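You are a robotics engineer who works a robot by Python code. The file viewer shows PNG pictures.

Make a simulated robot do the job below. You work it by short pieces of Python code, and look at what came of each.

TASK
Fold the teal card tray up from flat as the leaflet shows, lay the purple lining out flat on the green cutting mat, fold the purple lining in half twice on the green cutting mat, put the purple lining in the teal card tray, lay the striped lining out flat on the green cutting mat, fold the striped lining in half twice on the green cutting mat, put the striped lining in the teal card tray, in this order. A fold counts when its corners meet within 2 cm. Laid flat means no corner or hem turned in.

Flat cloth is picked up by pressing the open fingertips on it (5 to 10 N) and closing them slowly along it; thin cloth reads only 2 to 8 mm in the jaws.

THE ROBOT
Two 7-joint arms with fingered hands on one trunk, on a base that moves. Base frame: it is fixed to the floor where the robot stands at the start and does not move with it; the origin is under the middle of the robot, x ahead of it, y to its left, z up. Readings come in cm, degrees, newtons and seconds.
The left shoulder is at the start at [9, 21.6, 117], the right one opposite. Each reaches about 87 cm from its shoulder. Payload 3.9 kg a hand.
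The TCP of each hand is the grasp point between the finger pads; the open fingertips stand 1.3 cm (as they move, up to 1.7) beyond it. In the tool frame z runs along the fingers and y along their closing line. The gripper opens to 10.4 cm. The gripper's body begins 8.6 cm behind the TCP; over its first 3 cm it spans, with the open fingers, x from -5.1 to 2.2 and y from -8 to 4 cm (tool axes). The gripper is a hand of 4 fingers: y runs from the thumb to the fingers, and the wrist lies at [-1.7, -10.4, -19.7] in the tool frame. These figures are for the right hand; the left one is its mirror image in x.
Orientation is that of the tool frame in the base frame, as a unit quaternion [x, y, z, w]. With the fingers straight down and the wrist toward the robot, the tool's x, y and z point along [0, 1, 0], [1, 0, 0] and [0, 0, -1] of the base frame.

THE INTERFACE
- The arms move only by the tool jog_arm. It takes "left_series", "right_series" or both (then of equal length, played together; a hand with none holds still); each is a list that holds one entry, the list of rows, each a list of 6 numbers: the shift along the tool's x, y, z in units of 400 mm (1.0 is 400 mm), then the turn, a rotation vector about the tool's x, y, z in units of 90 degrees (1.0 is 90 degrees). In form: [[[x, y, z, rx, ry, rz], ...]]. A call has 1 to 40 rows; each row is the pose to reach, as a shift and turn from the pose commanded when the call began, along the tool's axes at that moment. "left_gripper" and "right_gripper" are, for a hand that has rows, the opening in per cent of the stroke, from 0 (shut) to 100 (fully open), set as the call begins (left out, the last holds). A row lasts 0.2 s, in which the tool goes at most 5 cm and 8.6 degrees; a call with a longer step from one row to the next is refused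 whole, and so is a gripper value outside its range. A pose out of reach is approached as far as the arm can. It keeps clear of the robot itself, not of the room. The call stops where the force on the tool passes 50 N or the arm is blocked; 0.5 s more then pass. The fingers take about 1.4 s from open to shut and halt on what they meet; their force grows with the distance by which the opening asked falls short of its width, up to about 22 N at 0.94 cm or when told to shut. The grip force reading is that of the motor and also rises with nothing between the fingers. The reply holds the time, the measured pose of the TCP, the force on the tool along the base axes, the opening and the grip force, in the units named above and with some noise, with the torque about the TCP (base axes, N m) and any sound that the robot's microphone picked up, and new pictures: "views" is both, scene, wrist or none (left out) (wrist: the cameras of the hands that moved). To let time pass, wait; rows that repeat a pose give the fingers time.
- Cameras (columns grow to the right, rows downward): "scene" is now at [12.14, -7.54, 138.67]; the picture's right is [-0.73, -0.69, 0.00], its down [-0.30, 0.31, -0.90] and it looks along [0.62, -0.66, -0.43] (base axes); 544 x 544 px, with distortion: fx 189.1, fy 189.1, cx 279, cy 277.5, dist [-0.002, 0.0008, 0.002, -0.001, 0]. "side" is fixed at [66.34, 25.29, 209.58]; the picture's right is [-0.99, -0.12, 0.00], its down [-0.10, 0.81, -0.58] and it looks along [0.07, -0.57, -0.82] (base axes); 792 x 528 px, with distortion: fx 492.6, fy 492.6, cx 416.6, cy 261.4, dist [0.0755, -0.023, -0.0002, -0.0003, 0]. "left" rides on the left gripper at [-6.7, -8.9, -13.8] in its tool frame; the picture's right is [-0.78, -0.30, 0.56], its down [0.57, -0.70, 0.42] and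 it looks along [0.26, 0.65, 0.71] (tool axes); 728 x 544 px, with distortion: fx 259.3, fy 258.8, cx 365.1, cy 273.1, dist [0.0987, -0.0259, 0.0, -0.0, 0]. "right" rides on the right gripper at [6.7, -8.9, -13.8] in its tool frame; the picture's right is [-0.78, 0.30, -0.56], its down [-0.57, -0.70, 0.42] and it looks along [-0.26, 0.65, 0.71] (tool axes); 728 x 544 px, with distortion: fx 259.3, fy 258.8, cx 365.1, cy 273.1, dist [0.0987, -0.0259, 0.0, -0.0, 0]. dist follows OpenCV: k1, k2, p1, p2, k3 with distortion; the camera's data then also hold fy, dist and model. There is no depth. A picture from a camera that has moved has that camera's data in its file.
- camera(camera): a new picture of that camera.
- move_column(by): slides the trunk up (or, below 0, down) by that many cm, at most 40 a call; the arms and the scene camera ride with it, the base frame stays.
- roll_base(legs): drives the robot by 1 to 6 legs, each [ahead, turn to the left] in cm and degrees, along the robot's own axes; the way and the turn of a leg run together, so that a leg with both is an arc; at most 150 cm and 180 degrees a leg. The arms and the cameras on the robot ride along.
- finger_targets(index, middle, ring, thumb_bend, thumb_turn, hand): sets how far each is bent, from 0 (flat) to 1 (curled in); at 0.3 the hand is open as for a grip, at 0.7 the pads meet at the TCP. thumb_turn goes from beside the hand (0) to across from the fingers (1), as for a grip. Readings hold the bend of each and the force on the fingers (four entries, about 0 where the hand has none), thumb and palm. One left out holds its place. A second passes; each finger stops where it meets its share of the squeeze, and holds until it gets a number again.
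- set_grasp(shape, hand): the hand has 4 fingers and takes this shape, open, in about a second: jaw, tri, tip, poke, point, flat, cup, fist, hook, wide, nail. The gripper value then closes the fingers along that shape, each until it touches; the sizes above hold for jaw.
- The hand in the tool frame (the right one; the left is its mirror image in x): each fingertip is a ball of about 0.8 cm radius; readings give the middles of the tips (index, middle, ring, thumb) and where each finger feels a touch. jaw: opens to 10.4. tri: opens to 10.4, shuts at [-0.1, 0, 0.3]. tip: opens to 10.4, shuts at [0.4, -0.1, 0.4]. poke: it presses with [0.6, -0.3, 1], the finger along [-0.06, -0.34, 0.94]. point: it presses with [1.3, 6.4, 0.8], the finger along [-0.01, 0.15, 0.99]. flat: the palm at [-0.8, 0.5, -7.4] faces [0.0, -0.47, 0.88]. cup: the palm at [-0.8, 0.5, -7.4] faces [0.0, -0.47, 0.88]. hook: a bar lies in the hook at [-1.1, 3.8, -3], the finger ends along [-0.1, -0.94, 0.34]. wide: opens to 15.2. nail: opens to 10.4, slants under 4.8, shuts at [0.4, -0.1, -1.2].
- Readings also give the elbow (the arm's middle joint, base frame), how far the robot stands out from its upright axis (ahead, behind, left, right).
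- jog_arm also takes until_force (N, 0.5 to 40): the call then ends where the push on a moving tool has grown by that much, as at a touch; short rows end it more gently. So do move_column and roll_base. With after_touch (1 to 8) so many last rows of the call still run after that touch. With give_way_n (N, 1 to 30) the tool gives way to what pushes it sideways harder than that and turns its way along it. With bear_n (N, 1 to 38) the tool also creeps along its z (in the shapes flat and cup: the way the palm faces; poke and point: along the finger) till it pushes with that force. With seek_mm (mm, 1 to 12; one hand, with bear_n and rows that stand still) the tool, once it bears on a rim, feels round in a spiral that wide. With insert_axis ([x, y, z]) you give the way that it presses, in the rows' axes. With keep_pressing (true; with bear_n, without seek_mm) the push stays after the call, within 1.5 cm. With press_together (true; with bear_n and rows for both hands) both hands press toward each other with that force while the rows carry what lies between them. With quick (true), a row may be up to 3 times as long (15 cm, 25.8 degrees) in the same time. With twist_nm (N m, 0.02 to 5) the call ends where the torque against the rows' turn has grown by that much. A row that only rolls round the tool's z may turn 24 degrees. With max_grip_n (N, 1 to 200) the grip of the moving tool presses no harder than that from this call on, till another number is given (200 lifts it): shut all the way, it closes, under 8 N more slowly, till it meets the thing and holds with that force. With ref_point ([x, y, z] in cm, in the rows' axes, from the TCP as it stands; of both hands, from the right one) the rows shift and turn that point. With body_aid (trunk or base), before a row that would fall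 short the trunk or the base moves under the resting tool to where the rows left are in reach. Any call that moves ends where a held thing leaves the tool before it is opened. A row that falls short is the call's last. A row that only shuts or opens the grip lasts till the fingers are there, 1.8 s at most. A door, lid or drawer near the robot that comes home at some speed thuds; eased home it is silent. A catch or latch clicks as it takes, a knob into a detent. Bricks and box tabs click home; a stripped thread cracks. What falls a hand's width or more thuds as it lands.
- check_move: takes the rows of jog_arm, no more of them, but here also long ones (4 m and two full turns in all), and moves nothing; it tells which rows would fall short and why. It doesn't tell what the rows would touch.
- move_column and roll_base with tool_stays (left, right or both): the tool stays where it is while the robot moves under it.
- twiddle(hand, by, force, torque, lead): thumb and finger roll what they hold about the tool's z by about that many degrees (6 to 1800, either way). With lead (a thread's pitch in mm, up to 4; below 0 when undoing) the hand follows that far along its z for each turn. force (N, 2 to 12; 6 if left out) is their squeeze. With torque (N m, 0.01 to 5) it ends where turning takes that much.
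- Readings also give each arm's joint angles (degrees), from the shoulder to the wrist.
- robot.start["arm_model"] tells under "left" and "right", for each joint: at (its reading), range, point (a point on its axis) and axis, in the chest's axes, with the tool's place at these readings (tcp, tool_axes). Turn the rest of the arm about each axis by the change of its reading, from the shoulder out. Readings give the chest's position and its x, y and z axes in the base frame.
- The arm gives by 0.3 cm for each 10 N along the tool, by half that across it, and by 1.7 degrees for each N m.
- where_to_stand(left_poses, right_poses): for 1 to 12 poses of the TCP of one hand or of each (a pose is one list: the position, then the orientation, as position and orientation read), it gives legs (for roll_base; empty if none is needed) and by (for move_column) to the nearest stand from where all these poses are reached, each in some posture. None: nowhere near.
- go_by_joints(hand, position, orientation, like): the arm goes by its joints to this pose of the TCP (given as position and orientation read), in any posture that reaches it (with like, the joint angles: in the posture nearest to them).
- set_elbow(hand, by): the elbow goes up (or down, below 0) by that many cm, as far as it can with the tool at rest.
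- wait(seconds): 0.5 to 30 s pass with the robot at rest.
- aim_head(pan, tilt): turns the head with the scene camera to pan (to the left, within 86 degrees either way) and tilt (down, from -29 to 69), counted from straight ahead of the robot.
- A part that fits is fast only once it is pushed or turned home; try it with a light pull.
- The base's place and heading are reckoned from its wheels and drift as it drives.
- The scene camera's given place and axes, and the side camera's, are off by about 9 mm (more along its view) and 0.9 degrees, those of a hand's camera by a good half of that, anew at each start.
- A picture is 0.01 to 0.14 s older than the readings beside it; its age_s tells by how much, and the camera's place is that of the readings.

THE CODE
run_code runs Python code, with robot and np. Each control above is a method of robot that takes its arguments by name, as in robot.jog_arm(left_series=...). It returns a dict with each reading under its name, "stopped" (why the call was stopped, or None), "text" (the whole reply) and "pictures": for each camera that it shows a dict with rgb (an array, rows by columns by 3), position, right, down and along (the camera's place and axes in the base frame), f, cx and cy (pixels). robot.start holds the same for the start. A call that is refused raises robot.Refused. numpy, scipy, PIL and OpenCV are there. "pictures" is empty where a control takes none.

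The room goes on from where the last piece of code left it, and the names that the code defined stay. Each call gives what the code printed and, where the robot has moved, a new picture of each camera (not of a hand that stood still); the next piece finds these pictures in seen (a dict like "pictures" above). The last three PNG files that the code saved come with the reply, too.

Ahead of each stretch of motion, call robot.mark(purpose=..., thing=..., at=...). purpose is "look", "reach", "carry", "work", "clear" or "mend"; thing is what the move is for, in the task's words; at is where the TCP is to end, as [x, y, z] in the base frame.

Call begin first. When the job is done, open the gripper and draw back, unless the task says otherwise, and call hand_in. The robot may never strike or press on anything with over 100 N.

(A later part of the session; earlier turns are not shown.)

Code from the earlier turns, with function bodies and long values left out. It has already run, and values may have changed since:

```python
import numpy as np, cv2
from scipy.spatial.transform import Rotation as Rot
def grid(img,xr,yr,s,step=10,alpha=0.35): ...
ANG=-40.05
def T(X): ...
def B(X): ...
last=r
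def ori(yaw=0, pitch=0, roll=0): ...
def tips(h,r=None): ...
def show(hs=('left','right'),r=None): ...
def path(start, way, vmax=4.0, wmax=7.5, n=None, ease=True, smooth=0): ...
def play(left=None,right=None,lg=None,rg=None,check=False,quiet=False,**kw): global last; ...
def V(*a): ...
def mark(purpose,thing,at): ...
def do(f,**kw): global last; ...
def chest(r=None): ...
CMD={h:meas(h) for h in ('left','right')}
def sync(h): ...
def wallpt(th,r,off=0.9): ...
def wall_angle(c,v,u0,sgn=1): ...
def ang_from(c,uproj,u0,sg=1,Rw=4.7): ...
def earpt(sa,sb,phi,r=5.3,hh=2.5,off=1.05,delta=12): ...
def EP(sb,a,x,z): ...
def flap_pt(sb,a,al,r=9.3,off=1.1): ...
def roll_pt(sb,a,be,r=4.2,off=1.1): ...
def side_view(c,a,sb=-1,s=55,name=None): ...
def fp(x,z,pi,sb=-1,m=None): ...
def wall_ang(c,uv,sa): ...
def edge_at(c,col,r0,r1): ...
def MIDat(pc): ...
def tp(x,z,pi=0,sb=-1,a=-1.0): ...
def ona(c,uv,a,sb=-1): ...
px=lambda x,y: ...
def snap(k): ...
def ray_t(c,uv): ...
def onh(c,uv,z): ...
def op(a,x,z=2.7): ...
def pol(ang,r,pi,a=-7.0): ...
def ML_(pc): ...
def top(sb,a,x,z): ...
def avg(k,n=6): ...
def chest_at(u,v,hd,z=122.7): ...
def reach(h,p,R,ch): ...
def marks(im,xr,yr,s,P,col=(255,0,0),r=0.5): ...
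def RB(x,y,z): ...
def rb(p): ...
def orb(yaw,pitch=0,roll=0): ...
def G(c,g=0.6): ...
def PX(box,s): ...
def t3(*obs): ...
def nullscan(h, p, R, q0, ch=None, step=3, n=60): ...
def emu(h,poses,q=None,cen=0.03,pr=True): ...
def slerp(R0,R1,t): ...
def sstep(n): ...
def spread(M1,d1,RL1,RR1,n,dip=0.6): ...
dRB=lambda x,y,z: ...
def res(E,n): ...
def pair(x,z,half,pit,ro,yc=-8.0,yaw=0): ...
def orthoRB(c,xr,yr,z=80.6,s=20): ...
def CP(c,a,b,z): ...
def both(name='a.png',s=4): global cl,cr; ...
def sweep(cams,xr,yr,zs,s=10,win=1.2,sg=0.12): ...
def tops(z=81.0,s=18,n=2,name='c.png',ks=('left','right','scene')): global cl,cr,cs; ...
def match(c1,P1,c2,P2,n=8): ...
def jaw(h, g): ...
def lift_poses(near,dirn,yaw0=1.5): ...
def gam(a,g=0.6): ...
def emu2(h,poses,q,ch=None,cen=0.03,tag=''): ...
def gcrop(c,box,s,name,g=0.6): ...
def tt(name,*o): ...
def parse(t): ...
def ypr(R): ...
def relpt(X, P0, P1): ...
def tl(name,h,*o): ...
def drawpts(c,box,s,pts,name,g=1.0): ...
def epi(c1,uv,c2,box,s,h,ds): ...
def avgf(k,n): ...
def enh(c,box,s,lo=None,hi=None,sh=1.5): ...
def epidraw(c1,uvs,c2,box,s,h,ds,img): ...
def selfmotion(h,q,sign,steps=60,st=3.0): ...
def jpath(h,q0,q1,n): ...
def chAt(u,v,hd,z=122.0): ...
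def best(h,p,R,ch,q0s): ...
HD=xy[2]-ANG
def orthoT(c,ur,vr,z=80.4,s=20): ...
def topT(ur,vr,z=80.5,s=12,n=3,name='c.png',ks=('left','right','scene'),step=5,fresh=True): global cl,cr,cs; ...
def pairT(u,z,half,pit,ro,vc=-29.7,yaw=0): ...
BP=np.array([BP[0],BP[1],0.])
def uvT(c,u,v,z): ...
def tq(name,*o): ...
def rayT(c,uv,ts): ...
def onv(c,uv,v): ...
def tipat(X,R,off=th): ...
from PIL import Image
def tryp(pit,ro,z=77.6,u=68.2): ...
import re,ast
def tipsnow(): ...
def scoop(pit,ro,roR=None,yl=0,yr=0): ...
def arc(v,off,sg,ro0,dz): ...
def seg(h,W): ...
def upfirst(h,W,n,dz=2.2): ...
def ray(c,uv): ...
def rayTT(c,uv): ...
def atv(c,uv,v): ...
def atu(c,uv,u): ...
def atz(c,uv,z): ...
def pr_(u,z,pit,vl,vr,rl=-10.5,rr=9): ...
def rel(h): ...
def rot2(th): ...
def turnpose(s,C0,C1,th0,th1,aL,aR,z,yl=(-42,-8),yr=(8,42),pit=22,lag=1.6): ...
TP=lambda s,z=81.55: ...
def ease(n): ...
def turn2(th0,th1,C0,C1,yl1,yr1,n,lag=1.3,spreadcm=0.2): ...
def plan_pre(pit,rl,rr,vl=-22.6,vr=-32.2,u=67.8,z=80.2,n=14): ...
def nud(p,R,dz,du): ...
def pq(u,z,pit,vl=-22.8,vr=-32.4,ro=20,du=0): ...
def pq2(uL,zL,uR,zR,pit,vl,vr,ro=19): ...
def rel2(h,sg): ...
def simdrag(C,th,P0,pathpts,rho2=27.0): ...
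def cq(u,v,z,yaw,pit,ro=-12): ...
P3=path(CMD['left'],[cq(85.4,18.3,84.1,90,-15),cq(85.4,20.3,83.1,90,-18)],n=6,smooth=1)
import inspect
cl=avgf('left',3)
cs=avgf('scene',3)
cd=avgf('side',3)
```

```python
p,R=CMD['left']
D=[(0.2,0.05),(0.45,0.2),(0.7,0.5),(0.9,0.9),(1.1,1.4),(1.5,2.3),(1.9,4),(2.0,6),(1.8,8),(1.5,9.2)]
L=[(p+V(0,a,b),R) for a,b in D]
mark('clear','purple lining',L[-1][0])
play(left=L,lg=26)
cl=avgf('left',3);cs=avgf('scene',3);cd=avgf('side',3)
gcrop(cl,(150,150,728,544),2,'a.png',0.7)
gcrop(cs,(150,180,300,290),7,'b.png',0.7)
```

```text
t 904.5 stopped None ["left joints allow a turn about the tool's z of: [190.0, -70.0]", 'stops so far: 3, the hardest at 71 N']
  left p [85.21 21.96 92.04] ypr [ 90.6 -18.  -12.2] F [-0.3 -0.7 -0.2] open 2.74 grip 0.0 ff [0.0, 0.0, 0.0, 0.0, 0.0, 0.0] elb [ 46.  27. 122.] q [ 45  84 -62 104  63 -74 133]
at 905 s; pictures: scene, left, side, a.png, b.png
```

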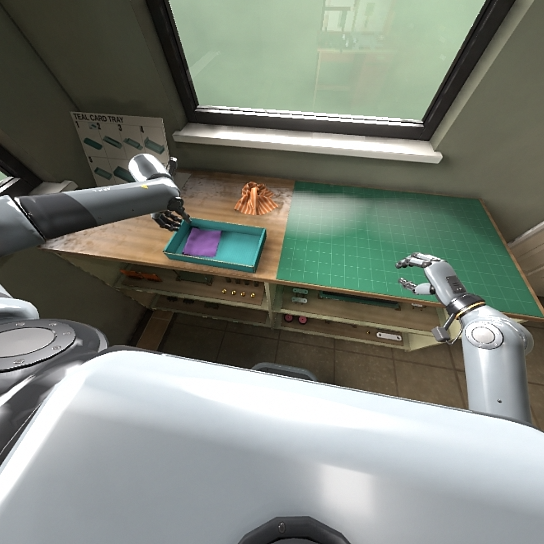

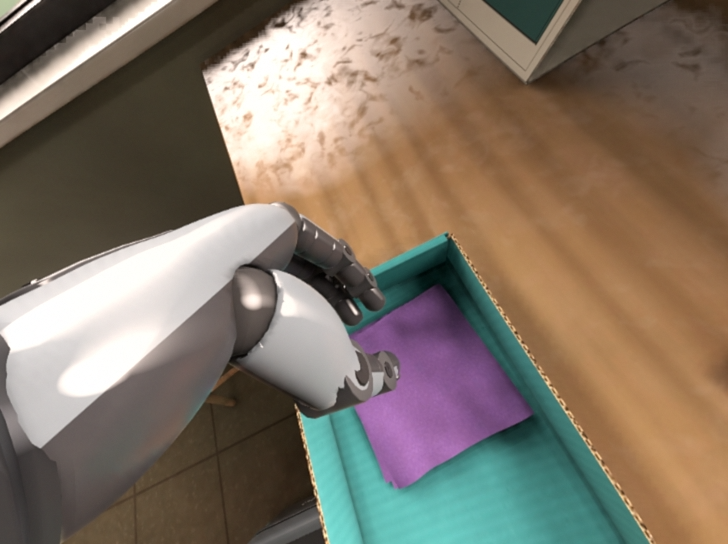

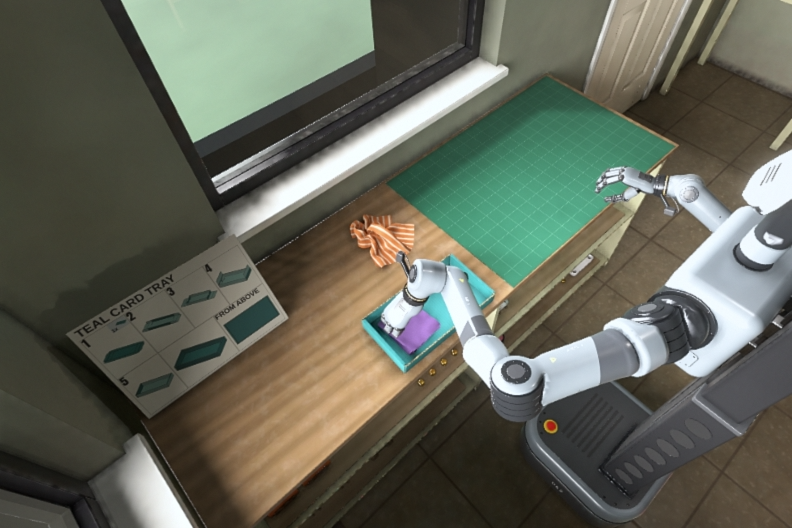

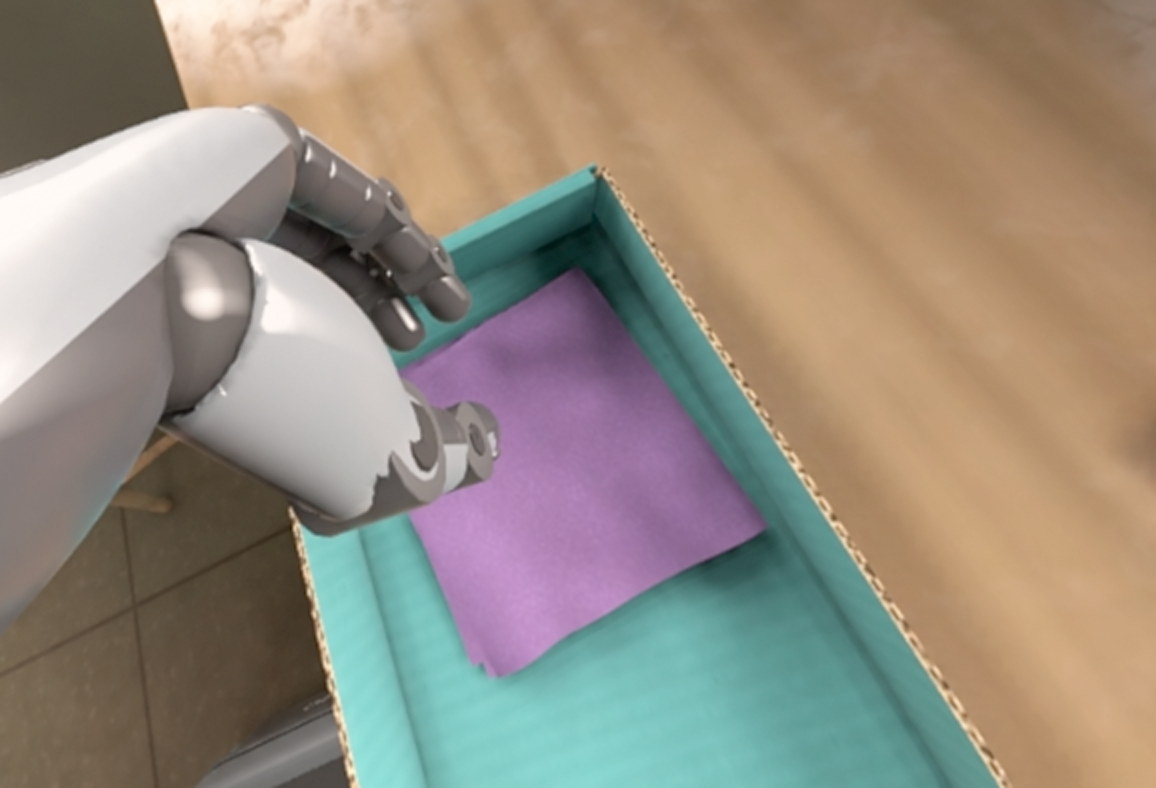

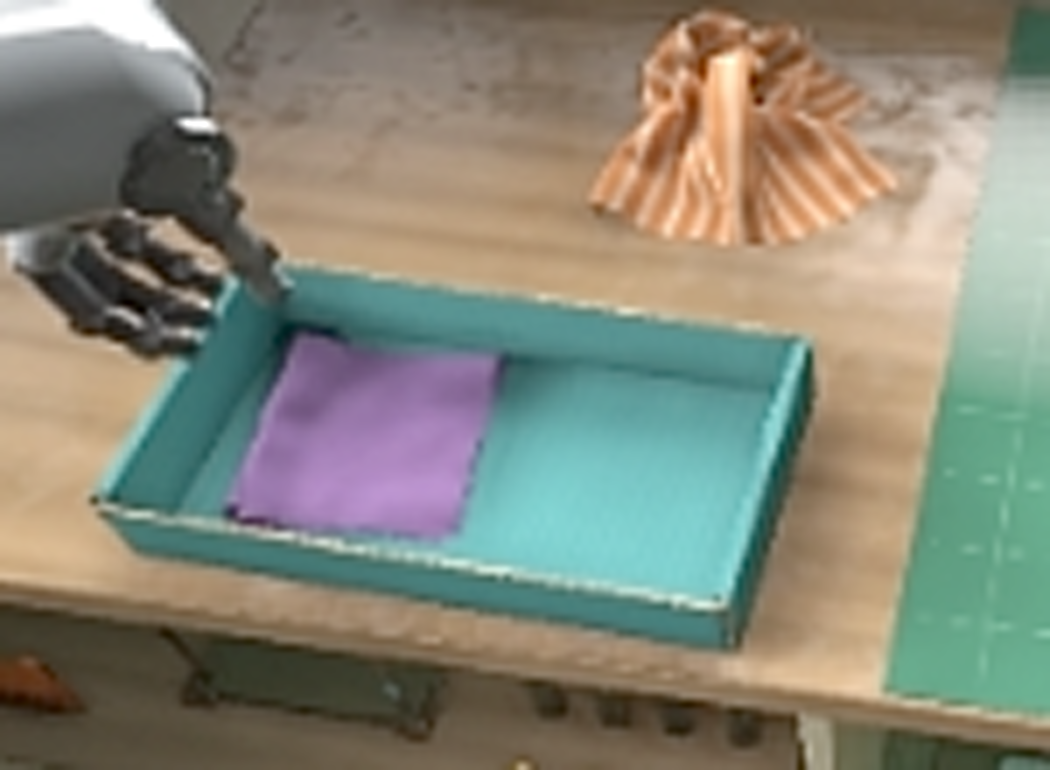

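```python
f=PX((150,180,300,290),7)
for nm,xy in (('FL',(95,500)),('BL',(250,265)),('BR',(810,342)),('FR',(742,605))):
    print(nm,atz(cs,f(*xy),84.8).round(1))
for nm,xy in (('p1',(225,520)),('p2',(298,335)),('p3',(502,355)),('p4',(458,535))):
    print(nm,atz(cs,f(*xy),81.0).round(1))
g=PX((150,150,728,544),2)
for nm,xy in (('p2',(578,270)),('p3',(768,527)),('p4',(497,677)),('p4b',(472,662))):
    print(nm,atz(cl,g(*xy),81.0).round(1))
print('BL',atz(cl,g(598,168),84.8).round(1))
gcrop(cd,(330,195,440,285),10,'a.png',0.8)
gcrop(cs,(222,170,292,225),15,'b.png',0.8)
cl_=cl
C={'side':avgf('side',8),'scene':avgf('scene',8)}
Image.fromarray(np.hstack([grid(orthoT(C[k],(98,134),(-16,20),81.5,18),(98,134),(-16,20),18,5,0.25) for k in C])).save('c.png')
```

```text
FL [75.8 28.6 84.8]
BL [93.9 27.7 84.8]
BR [93.  -6.6 84.8]
FR [74.7 -6.8 84.8]
p1 [78.1 24.1 81. ]
p2 [92.2 25.6 81. ]
p3 [92.6 12.7 81. ]
p4 [79.2 10.9 81. ]
p2 [91.4 25.  81. ]
p3 [92.5 12.5 81. ]
p4 [79.9 11.4 81. ]
p4b [79.1 12.2 81. ]
BL [94.1 28.  84.8]
at 905 s; pictures: a.png, b.png, c.png
```

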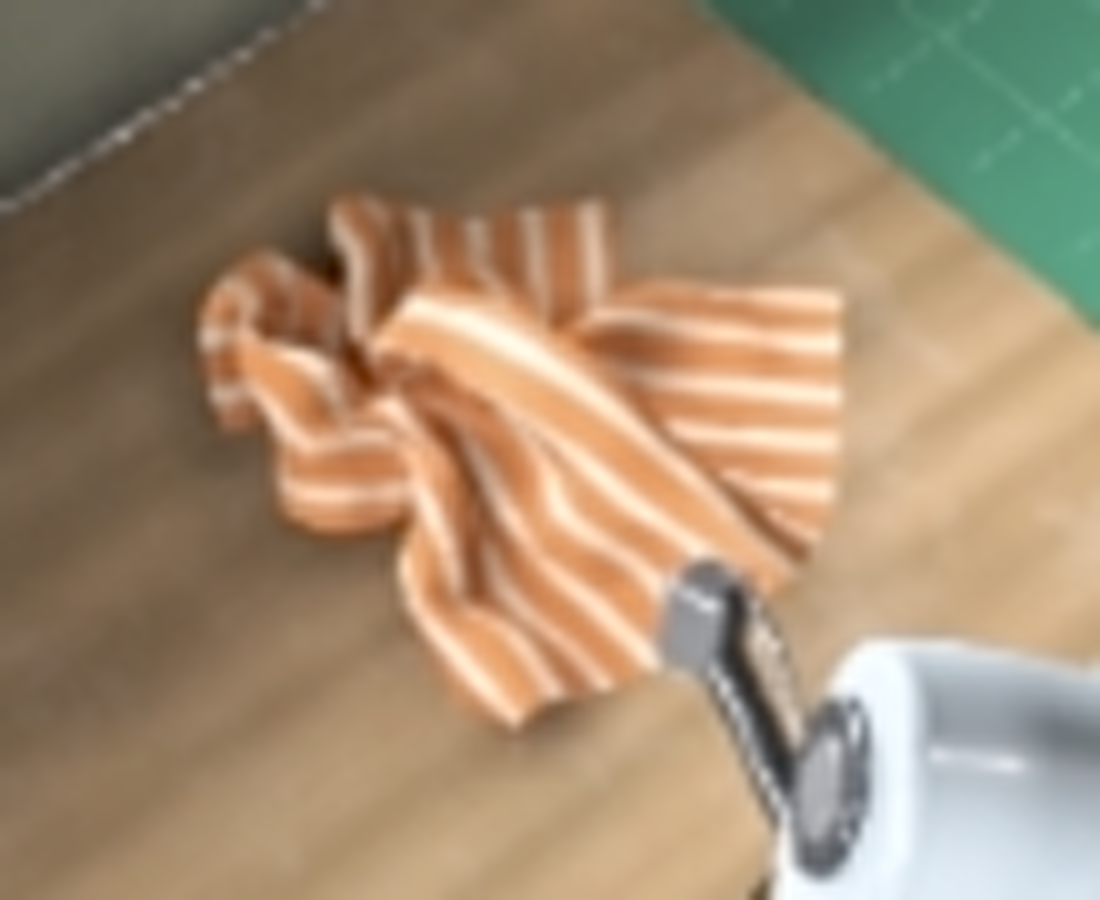

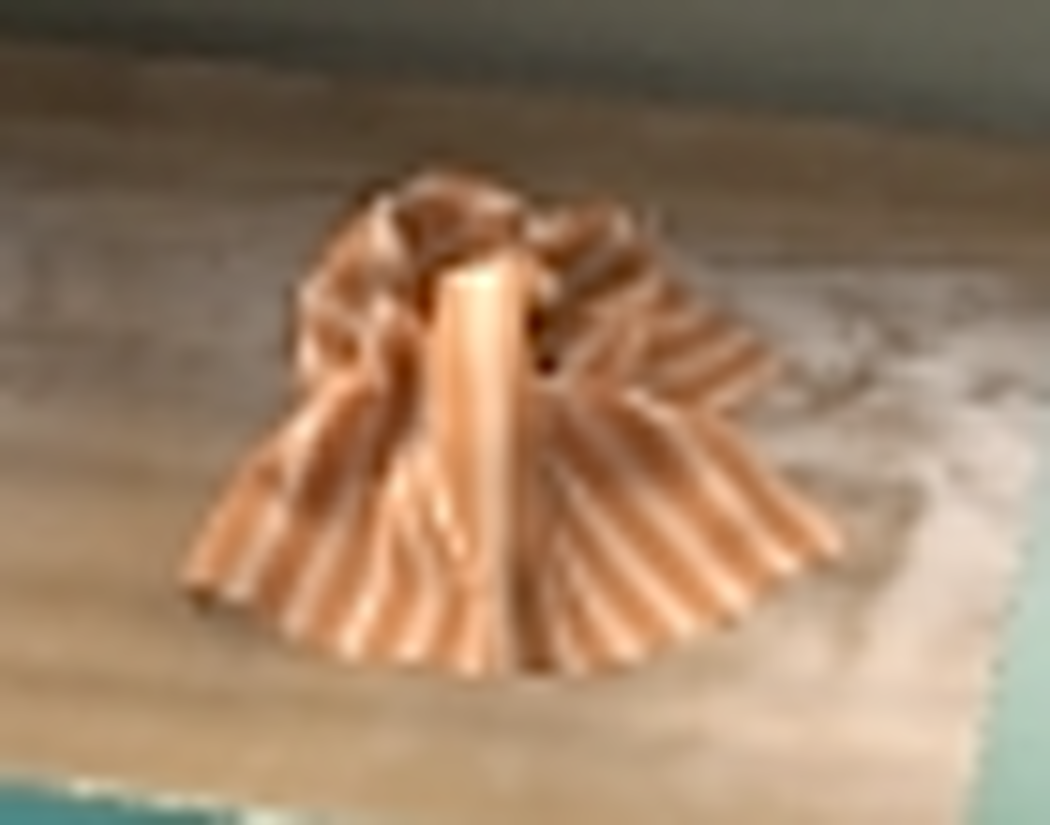

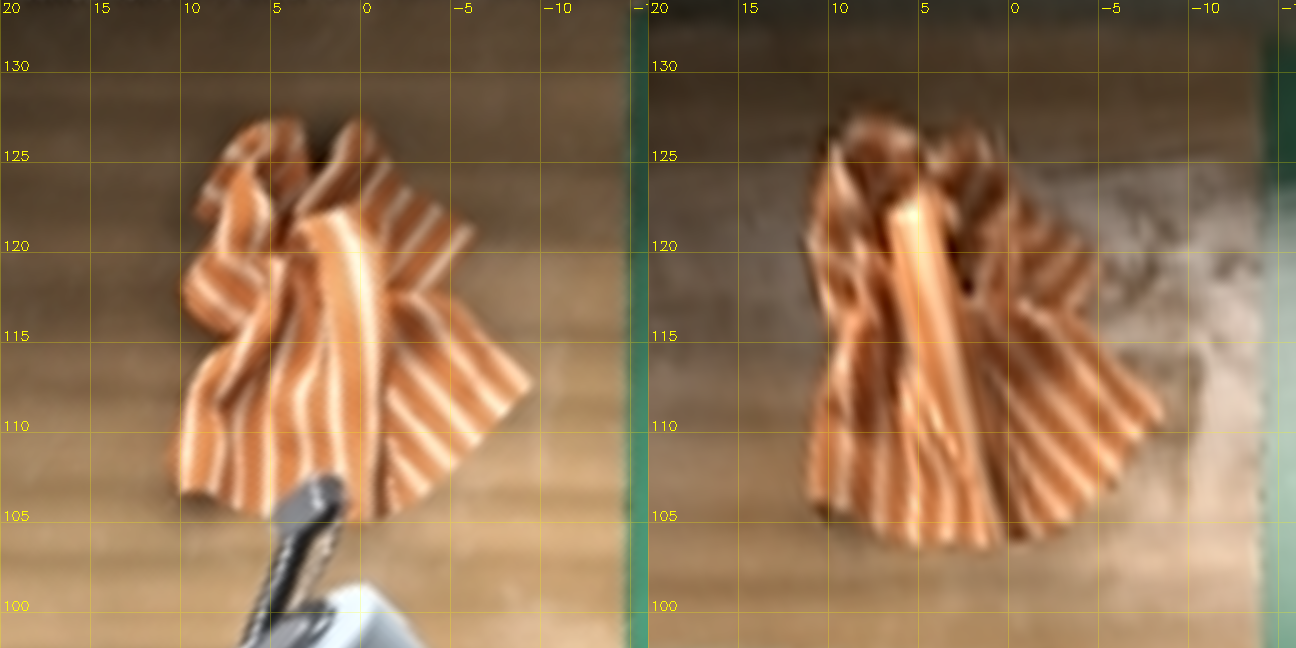

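```python
c0,Rc0=chest()
def after(d,a):
    h0=np.radians(HD);ar=np.radians(a)
    loc=np.array([d*np.sin(ar)/ar,d*(1-np.cos(ar))/ar]) if abs(a)>1e-6 else np.array([d,0])
    bp=BP[:2]+rot2(HD)@loc
    Rz=Rot.from_euler('z',a,degrees=True).as_matrix()
    M=lambda X: np.r_[bp,0]+Rz@(X-np.r_[BP[:2],0])
    return bp,Rz,M
qL=np.array(last['left_joint angles']);qR=np.array(last['right_joint angles'])
for d,a in ((10,0),(12,8),(12,14),(13,18)):
    bp,Rz,M=after(d,a);ch=(M(c0),Rz@Rc0)
    pl,Rl=CMD['left'];pr,Rr=CMD['right']
    sL=(M(pl),Rz@Rl);sR=(M(pr),Rz@Rr)
    print('leg',d,a,'bp',bp.round(1),sL[0].round(1),sR[0].round(1))
    emu2('left',path(sL,[(V(104,12,93),ori(-5,0,0)),(V(109.7,7.7,82),ori(-10,0.5,0))]),qL,ch)
    emu2('right',path(sR,[(V(107,-14,93),ori(42,5,0)),(V(113,-5.3,82),ori(46,0.5,0))]),qR,ch)
```

```text
leg 10 0 bp [ 37.6 -22.1] [95.4 21.8 92.3] [ 82. -50.  96.]
 left end [ 53.  52. -72.  67.  61. -32.  29.] maxstep 9 err 0.0 margin 40 elb [ 67.  18. 114.]
 right end [ 71.  -7. -88.  23.  90. -30.  -3.] maxstep 45 err 10.75 margin 3 elb [ 70. -33. 112.]
leg 12 8 bp [ 39.6 -21.3] [90.7 30.2 92.3] [ 87.4 -42.8  96. ]
 left end [ 58.  42. -74.  64.  60. -34.  28.] maxstep 8 err 0.0 margin 39 elb [ 67.  18. 113.]
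 right end [ 74.  -5. -80.  12.  96. -33. -14.] maxstep 56 err 3.69 margin 3 elb [ 74. -28. 113.]
leg 12 14 bp [ 39.5 -20.6] [85.  35.9 92.3] [ 89.3 -37.   96. ]
 left end [ 63.  29. -76.  53.  64. -34.  22.] maxstep 9 err 0.0 margin 39 elb [ 66.  15. 113.]
 right end [ 61.   3. -33.  30.  43. -43.  -8.] maxstep 15 err 0.0 margin 3 elb [ 76. -29. 110.]
leg 13 18 bp [ 40.4 -20.1] [81.8 39.5 92.3] [ 91.3 -32.9  96. ]
 left end [ 65.  23. -77.  49.  65. -34.  20.] maxstep 10 err 0.0 margin 38 elb [ 66.  15. 112.]
 right end [ 48.  11. -30.  50.  35. -50.  -2.] maxstep 11 err 0.0 margin 4 elb [ 77. -32. 105.]
at 905 s; pictures: none, as the robot has not moved
```

```python
mark('reach','striped lining',V(104,12,93))
r=do('roll_base',legs=[[12,16]])
x,y,hd=r['robot x, y, heading'] if 'robot x, y, heading' in r else ast.literal_eval(re.search(r'robot x, y, heading: (\[.*?\])',r['text']).group(1))
BP=T(V(x,y,0));HD=hd-ANG;print(BP,HD)
sync('left');sync('right');show()
C={'side':avgf('side',6),'scene':avgf('scene',6)}
Image.fromarray(np.hstack([grid(orthoT(C[k],(98,134),(-16,20),81,18),(98,134),(-16,20),18,5,0.25) for k in C])).save('c.png')
cs=C['scene'];cd=C['side']
u0,v0=uvT(cs,116,1,81);gcrop(cs,(int(u0)-40,int(v0)-32,int(u0)+40,int(v0)+32),14,'b.png',0.8)
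```

```text
[ 38.85 -20.76   0.  ] 15.549999999999997
t 906.4 stopped None ['stops so far: 3, the hardest at 71 N']
  left p [82.87 37.74 92.08] ypr [ 90.7 -17.9 -12. ] F [-0.7  0.2 -0.1] open 2.74 grip 0.0 ff [0.1, 0.0, 0.0, 0.0, 0.1, 0.1] elb [ 45.  32. 122.] q [ 45  84 -62 103  63 -74 133]
  right p [ 89.82 -35.01  95.85] ypr [15.6 37.9  9.8] F [ 0.  -0.4  0.2] open 2.76 grip 0.2 ff [0.0, 0.0, 0.1, 0.0, 0.0, 0.0] elb [ 41. -54.  99.] q [-33  23  11 141  62 -39 -24]
at 906 s; pictures: scene, right, left, side, c.png, b.png
```

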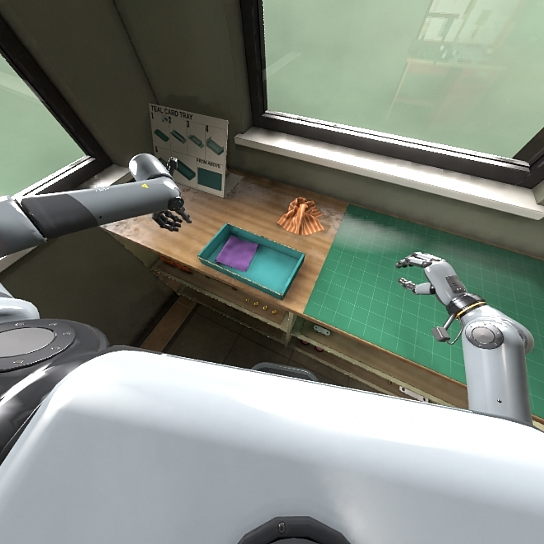

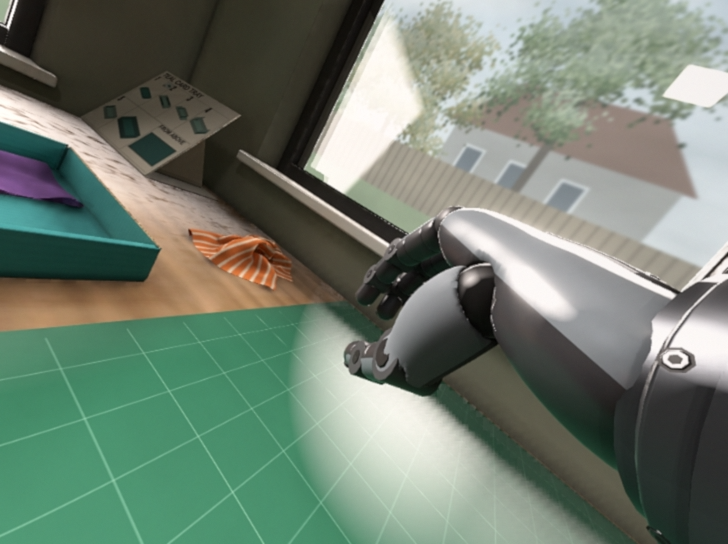

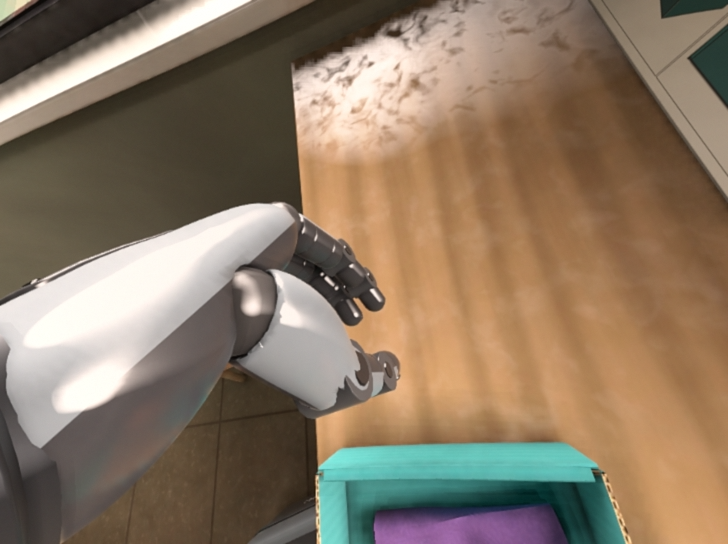

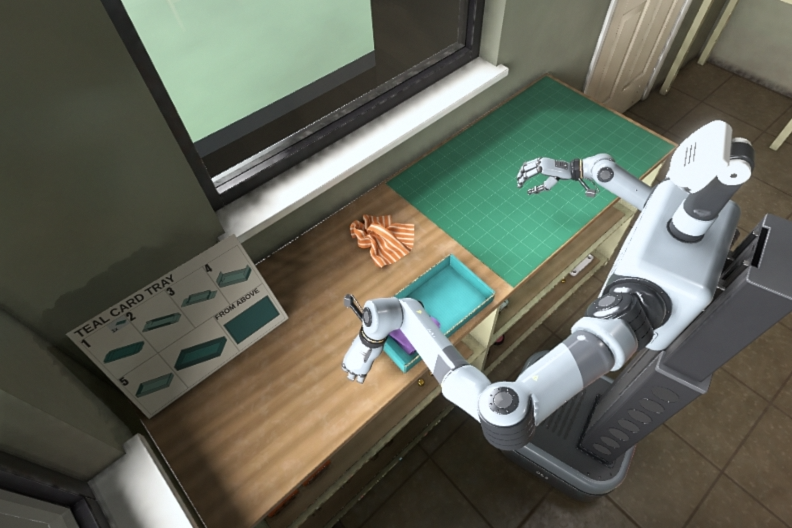

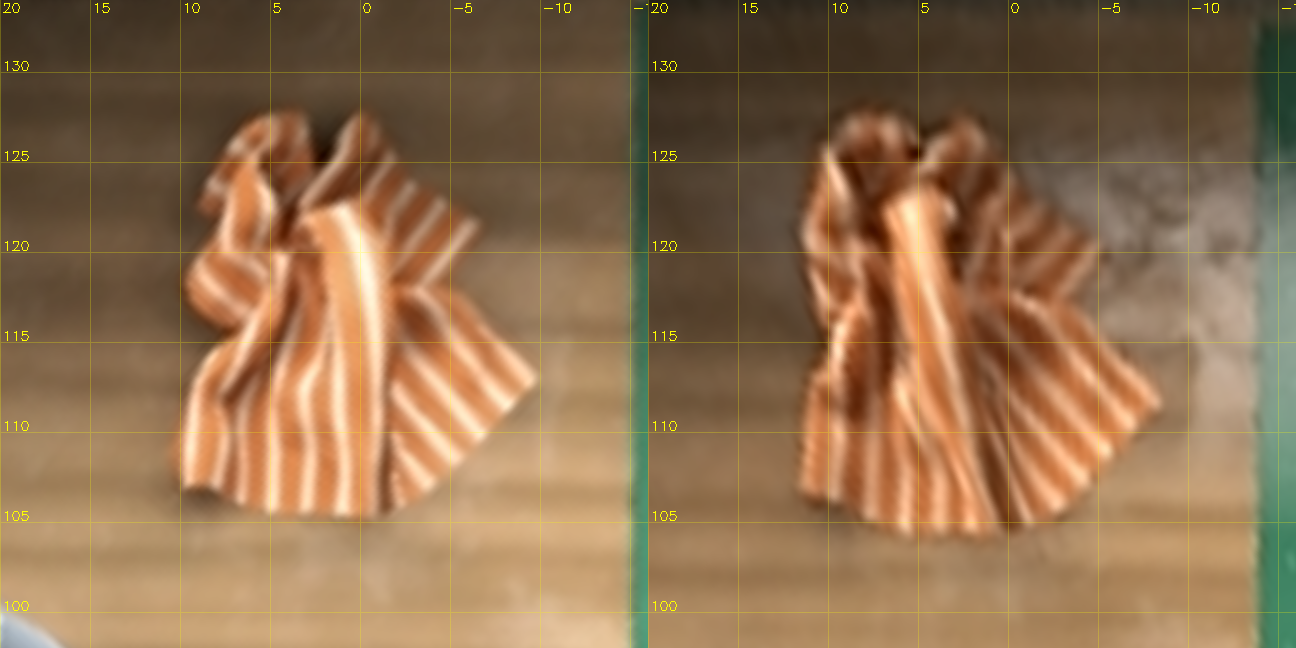

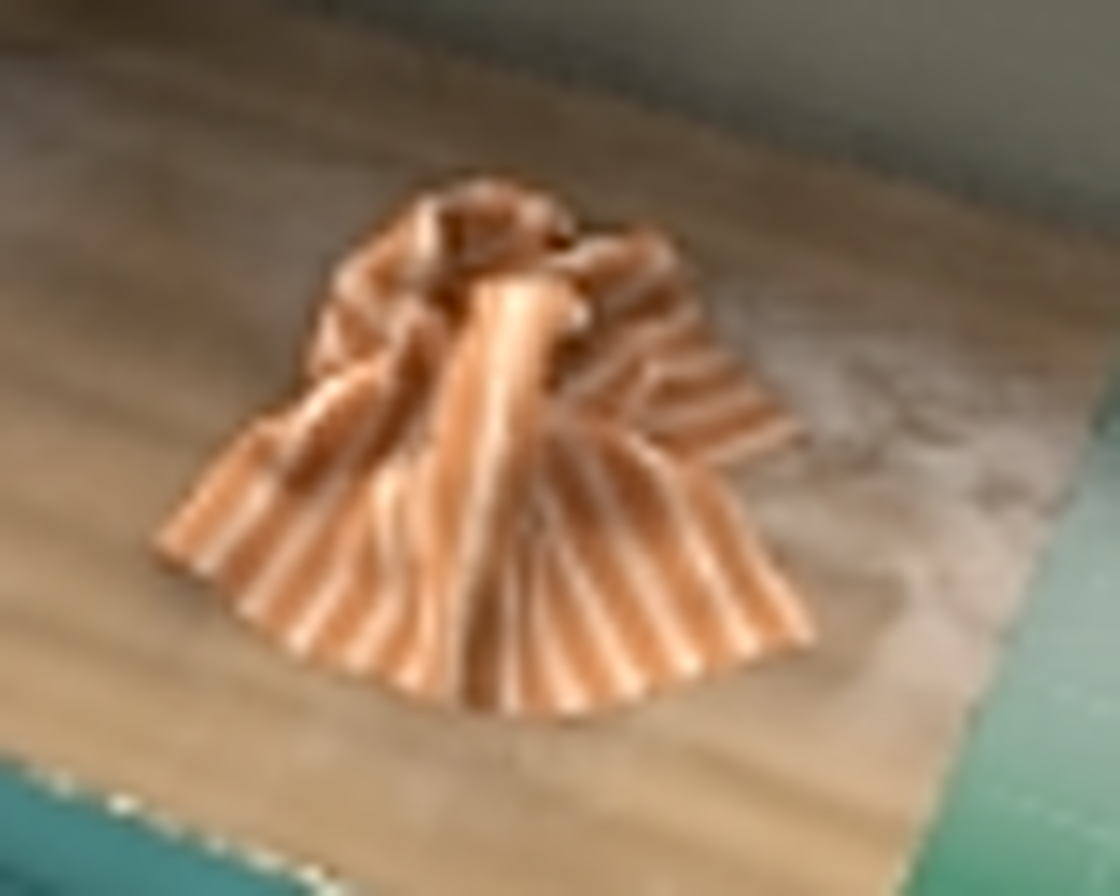

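```python
WL=[(V(93,26,96),ori(45,-5,-5)),(V(103,13,93),ori(3,3,0)),(V(107.5,9.5,88.5),ori(-6,3,0))]
WR=[(V(100,-22,94),ori(30,20,5)),(V(108,-11,91),ori(40,6,0)),(V(111,-7.8,88.5),ori(42,3,0))]
n=18
L=path(CMD['left'],WL,n=n,smooth=2);Rr=path(CMD['right'],WR,n=n,smooth=2)
emu2('left',L,last['left_joint angles']);emu2('right',Rr,last['right_joint angles'])
c=play(left=L,right=Rr,check=True)
```

```text
left end [ 64.  40. -75.  72.  55. -39.  37.] maxstep 7 err 0.0 margin 38 elb [ 63.  21. 115.]
 right end [ 43.  13. -26.  68.  27. -60.   5.] maxstep 8 err 0.0 margin 4 elb [ 75. -36. 104.]
every row is in reach
left fingertips at the last pose, as now bent (base frame): [[89.1, -64.1, 88.1], [90.6, -62.8, 88.1], [92.1, -61.4, 88.5], [86.8, -60.4, 88.0]]
right fingertips at the last pose, as now bent (base frame): [[82.0, -76.4, 88.2], [82.1, -78.4, 88.2], [82.1, -80.4, 88.6], [77.8, -77.5, 88.1]]
at 906 s; pictures: scene, side
```

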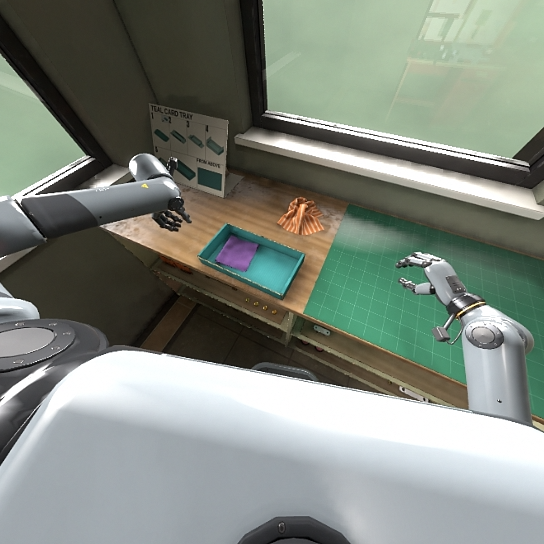

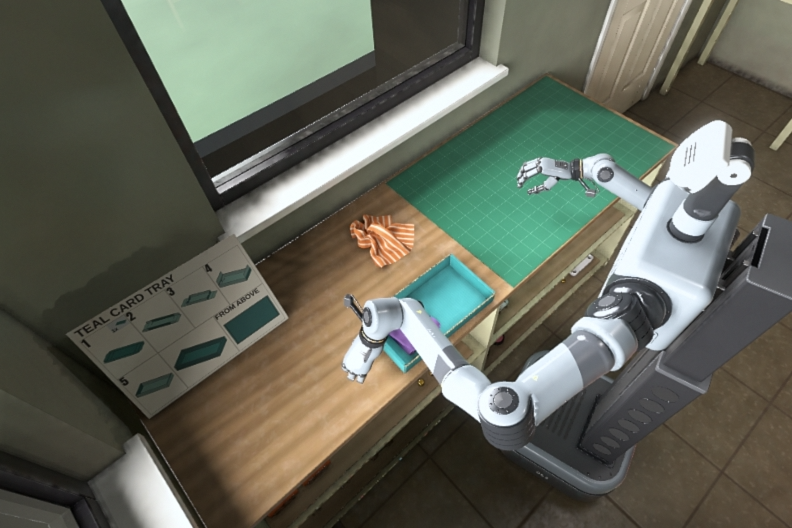

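```python
mark('reach','striped lining',WL[-1][0])
play(left=L,right=Rr,lg=38,rg=38)
cl=avgf('left',3);cr=avgf('right',3);cs=avgf('scene',2)
gcrop(cl,(250,150,650,500),3,'a.png',0.8)
gcrop(cr,(80,150,480,500),3,'b.png',0.8)
topT((100,130),(-14,16),80.3,22,name='c.png',ks=('left','right'),fresh=False)
```

```text
t 910.5 stopped None ["left joints allow a turn about the tool's z of: [10.0, -90.0]", "right joints allow a turn about the tool's z of: [70.0, -50.0]", 'stops so far: 3, the hardest at 71 N']
  left p [107.62   9.29  88.43] ypr [-21.8   3.    0. ] F [ 0.  -0.5 -0.1] open 3.91 grip 0.0 ff [0.1, 0.1, 0.0, 0.1, 0.0, 0.1] elb [ 64.  21. 116.] q [ 66  41 -78  72  56 -38  38]
  right p [111.07  -7.77  88.54] ypr [26.6  2.8 -0.1] F [ 1.4  0.  -0.3] open 3.95 grip 0.1 ff [0.0, 0.0, 0.0, 0.1, 0.0, 0.0] elb [ 75. -36. 104.] q [ 43  13 -26  68  28 -60   5]
at 910 s; pictures: scene, right, left, side, a.png, b.png, c.png
```

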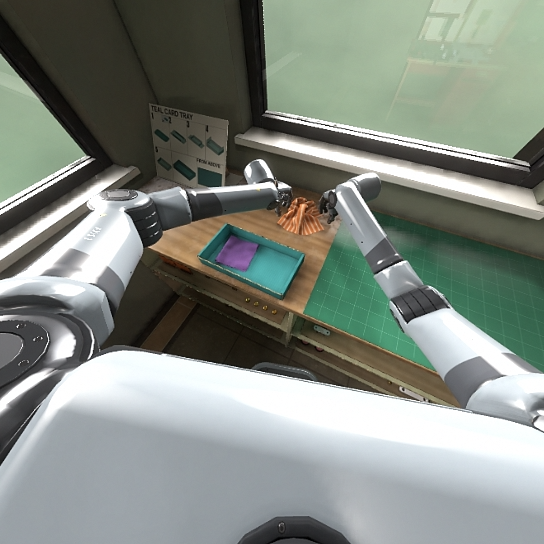

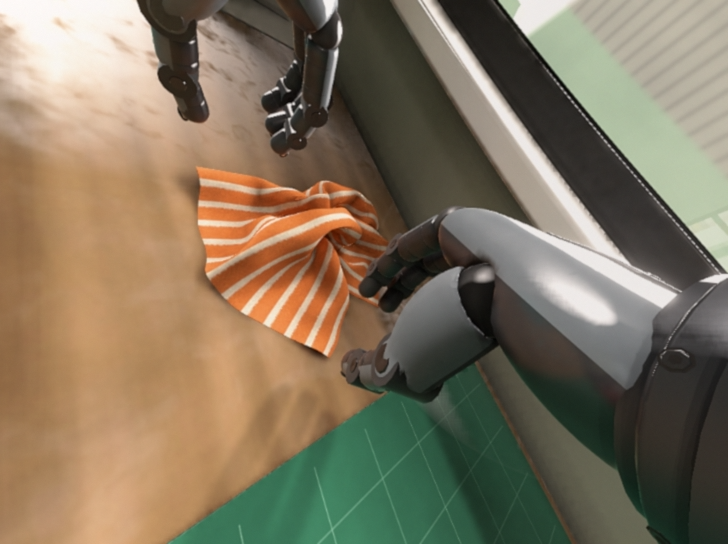

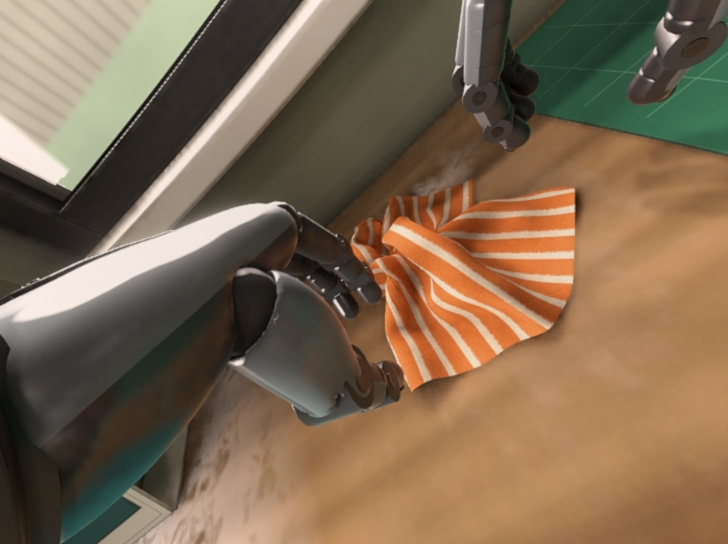

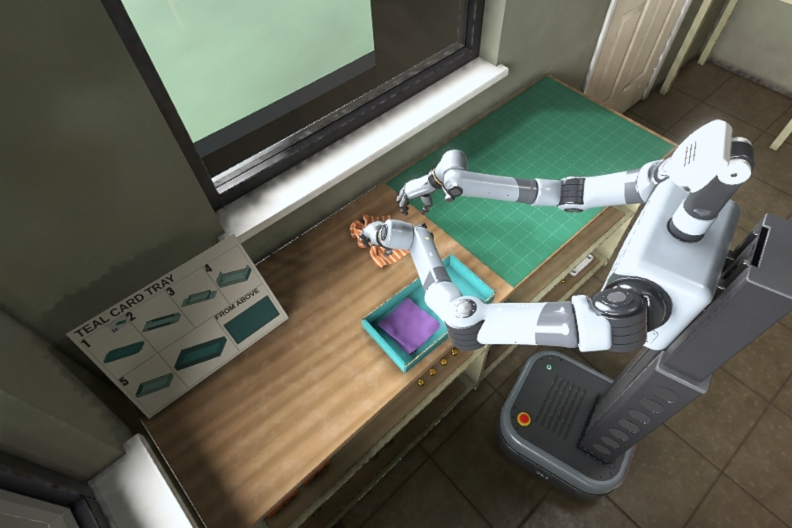

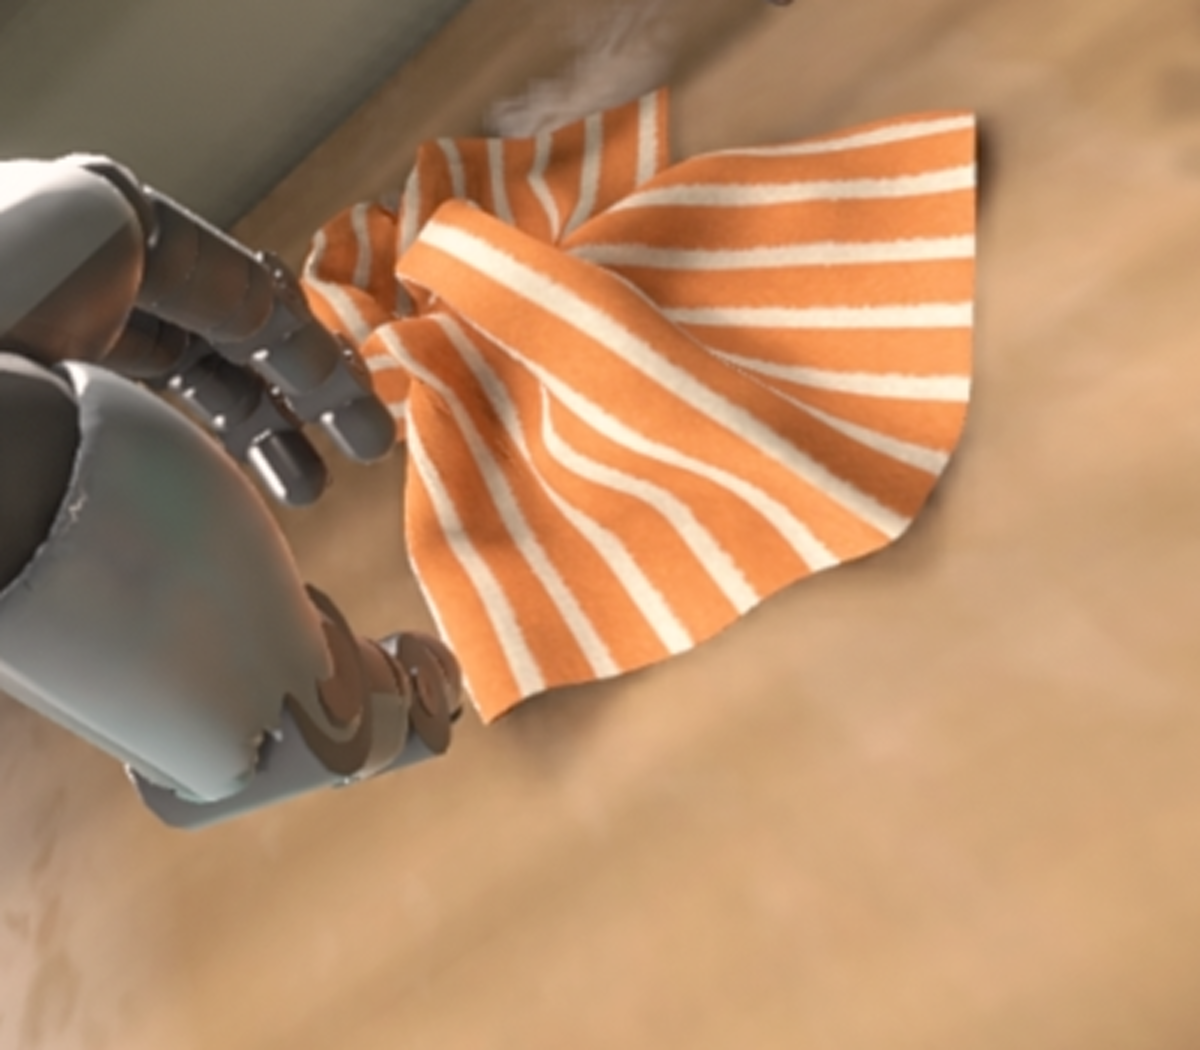

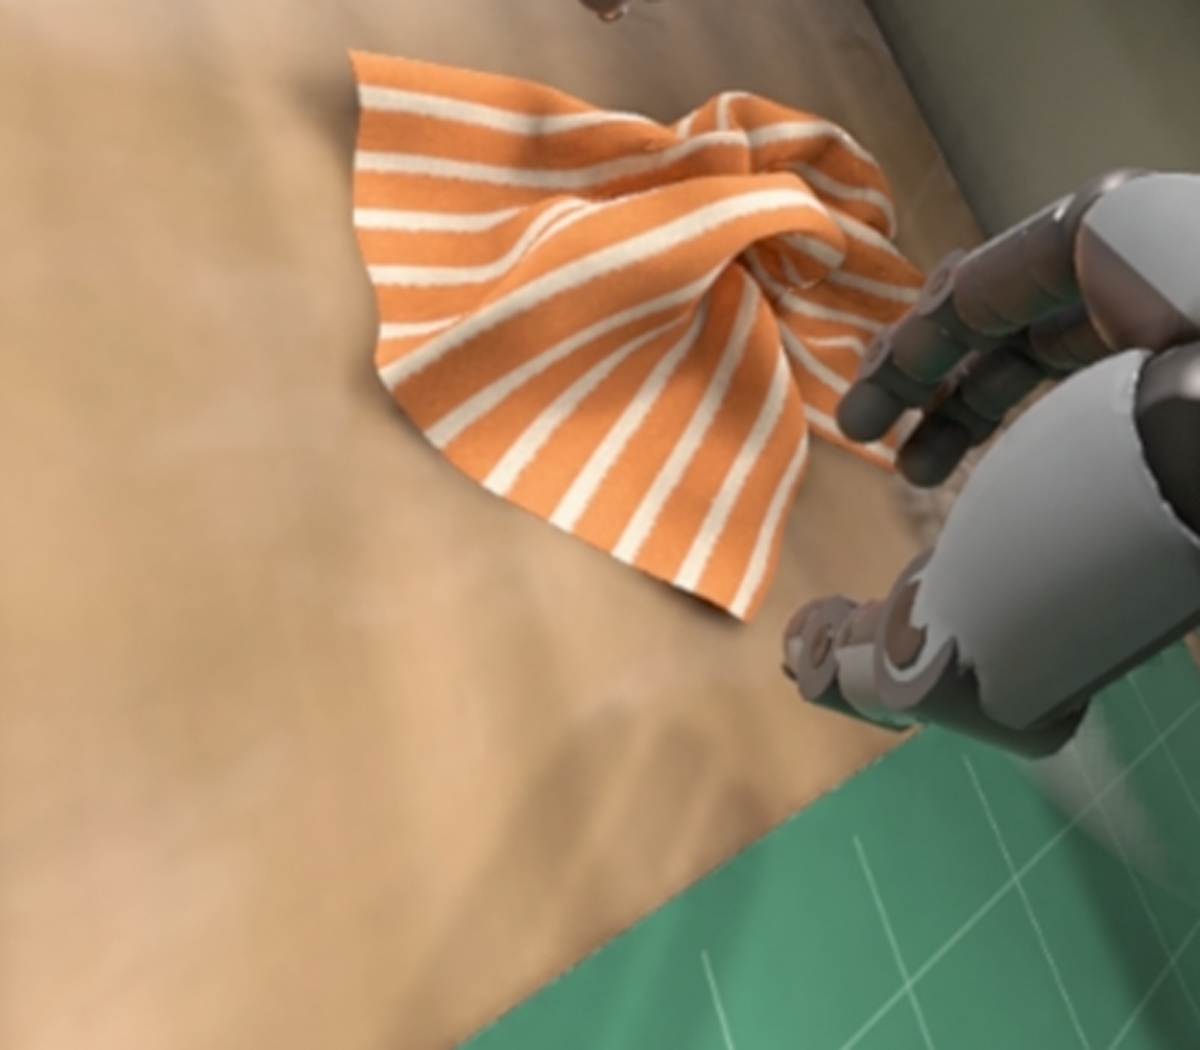

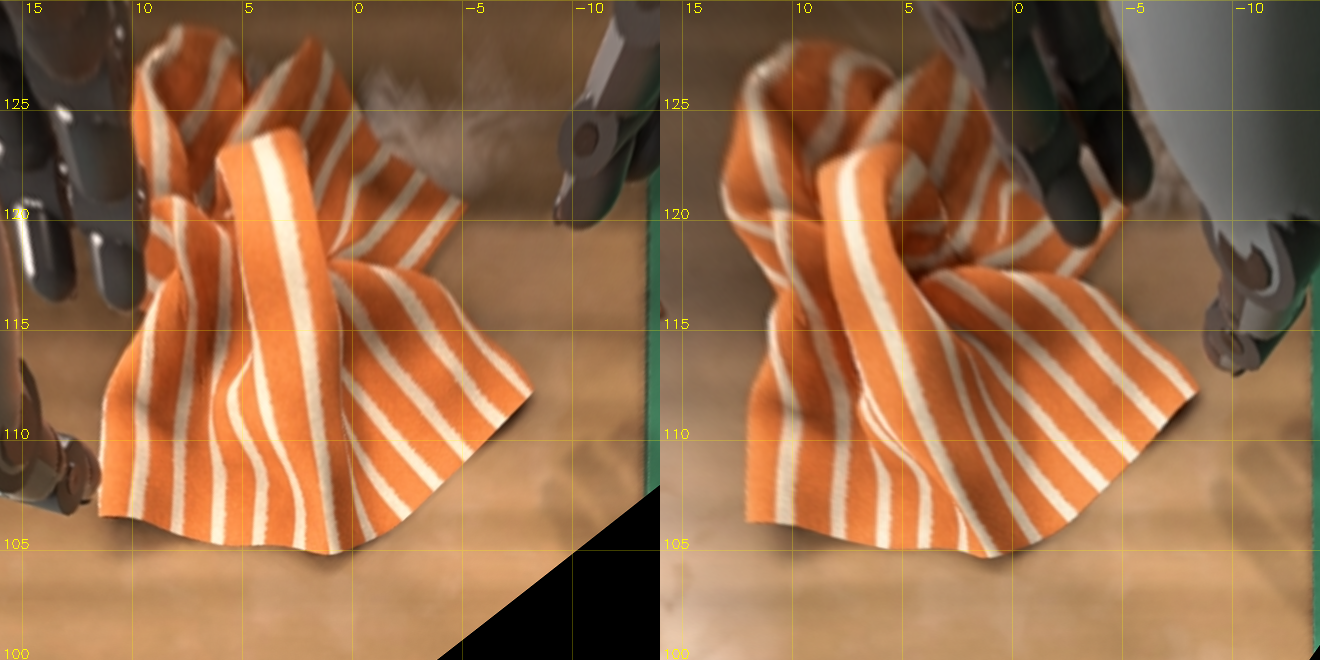

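```python
fl=PX((250,150,650,500),3);fr=PX((80,150,480,500),3)
pts={'A':((487,724),(349,50)),'s1':((533,695),(360,97)),'s2':((608,676),(356,161)),'s3':((683,651),(354,219)),'s4':((748,609),(371,274)),'s5':((826,568),(380,331)),'s6':((901,530),(385,381)),'s7':((943,464),(433,440)),'s8':((969,391),(491,489)),'s9':((972,315),(561,527)),'s10':((974,247),(622,561)),'s11':((975,179),(684,589)),'B':((975,113),(747,623))}
Q={}
for k,(a,b) in pts.items(): Q[k]=tq(k,(cl,fl(*a)),(cr,fr(*b)))
ks=list(pts);print('hem',sum(np.linalg.norm(Q[ks[i+1]]-Q[ks[i]]) for i in range(len(ks)-1)))
print(tips('left'),tips('right'))
```

```text
A [106.06  11.09  81.32] [0.07 0.07]
s1 [106.12   9.79  80.87] [0.09 0.09]
s2 [105.74   8.05  80.11] [0.1 0.1]
s3 [105.34   6.2   79.83] [0.1 0.1]
s4 [105.34   4.37  79.8 ] [0.07 0.07]
s5 [105.11   2.43  79.98] [0.06 0.06]
s6 [104.83   0.77  80.3 ] [0.06 0.06]
s7 [105.6   -0.95  79.96] [0.04 0.04]
s8 [106.63  -2.6   79.85] [0.03 0.03]
s9 [108.1   -4.1   79.78] [0. 0.]
s10 [109.48  -5.52  79.74] [0.01 0.01]
s11 [110.87  -6.9   79.96] [0.02 0.02]
B [112.51  -8.49  79.85] [0.03 0.03]
hem 22.94160483248459
[[110.22   8.01  88.19]
 [110.55  10.16  88.19]
 [110.84  12.17  88.55]
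 [104.81   9.57  87.94]] [[112.56  -5.2   88.19]
 [113.88  -6.65  88.35]
 [115.35  -8.26  88.71]
 [109.04  -9.64  88.06]]
at 910 s; pictures: none, as the robot has not moved
```

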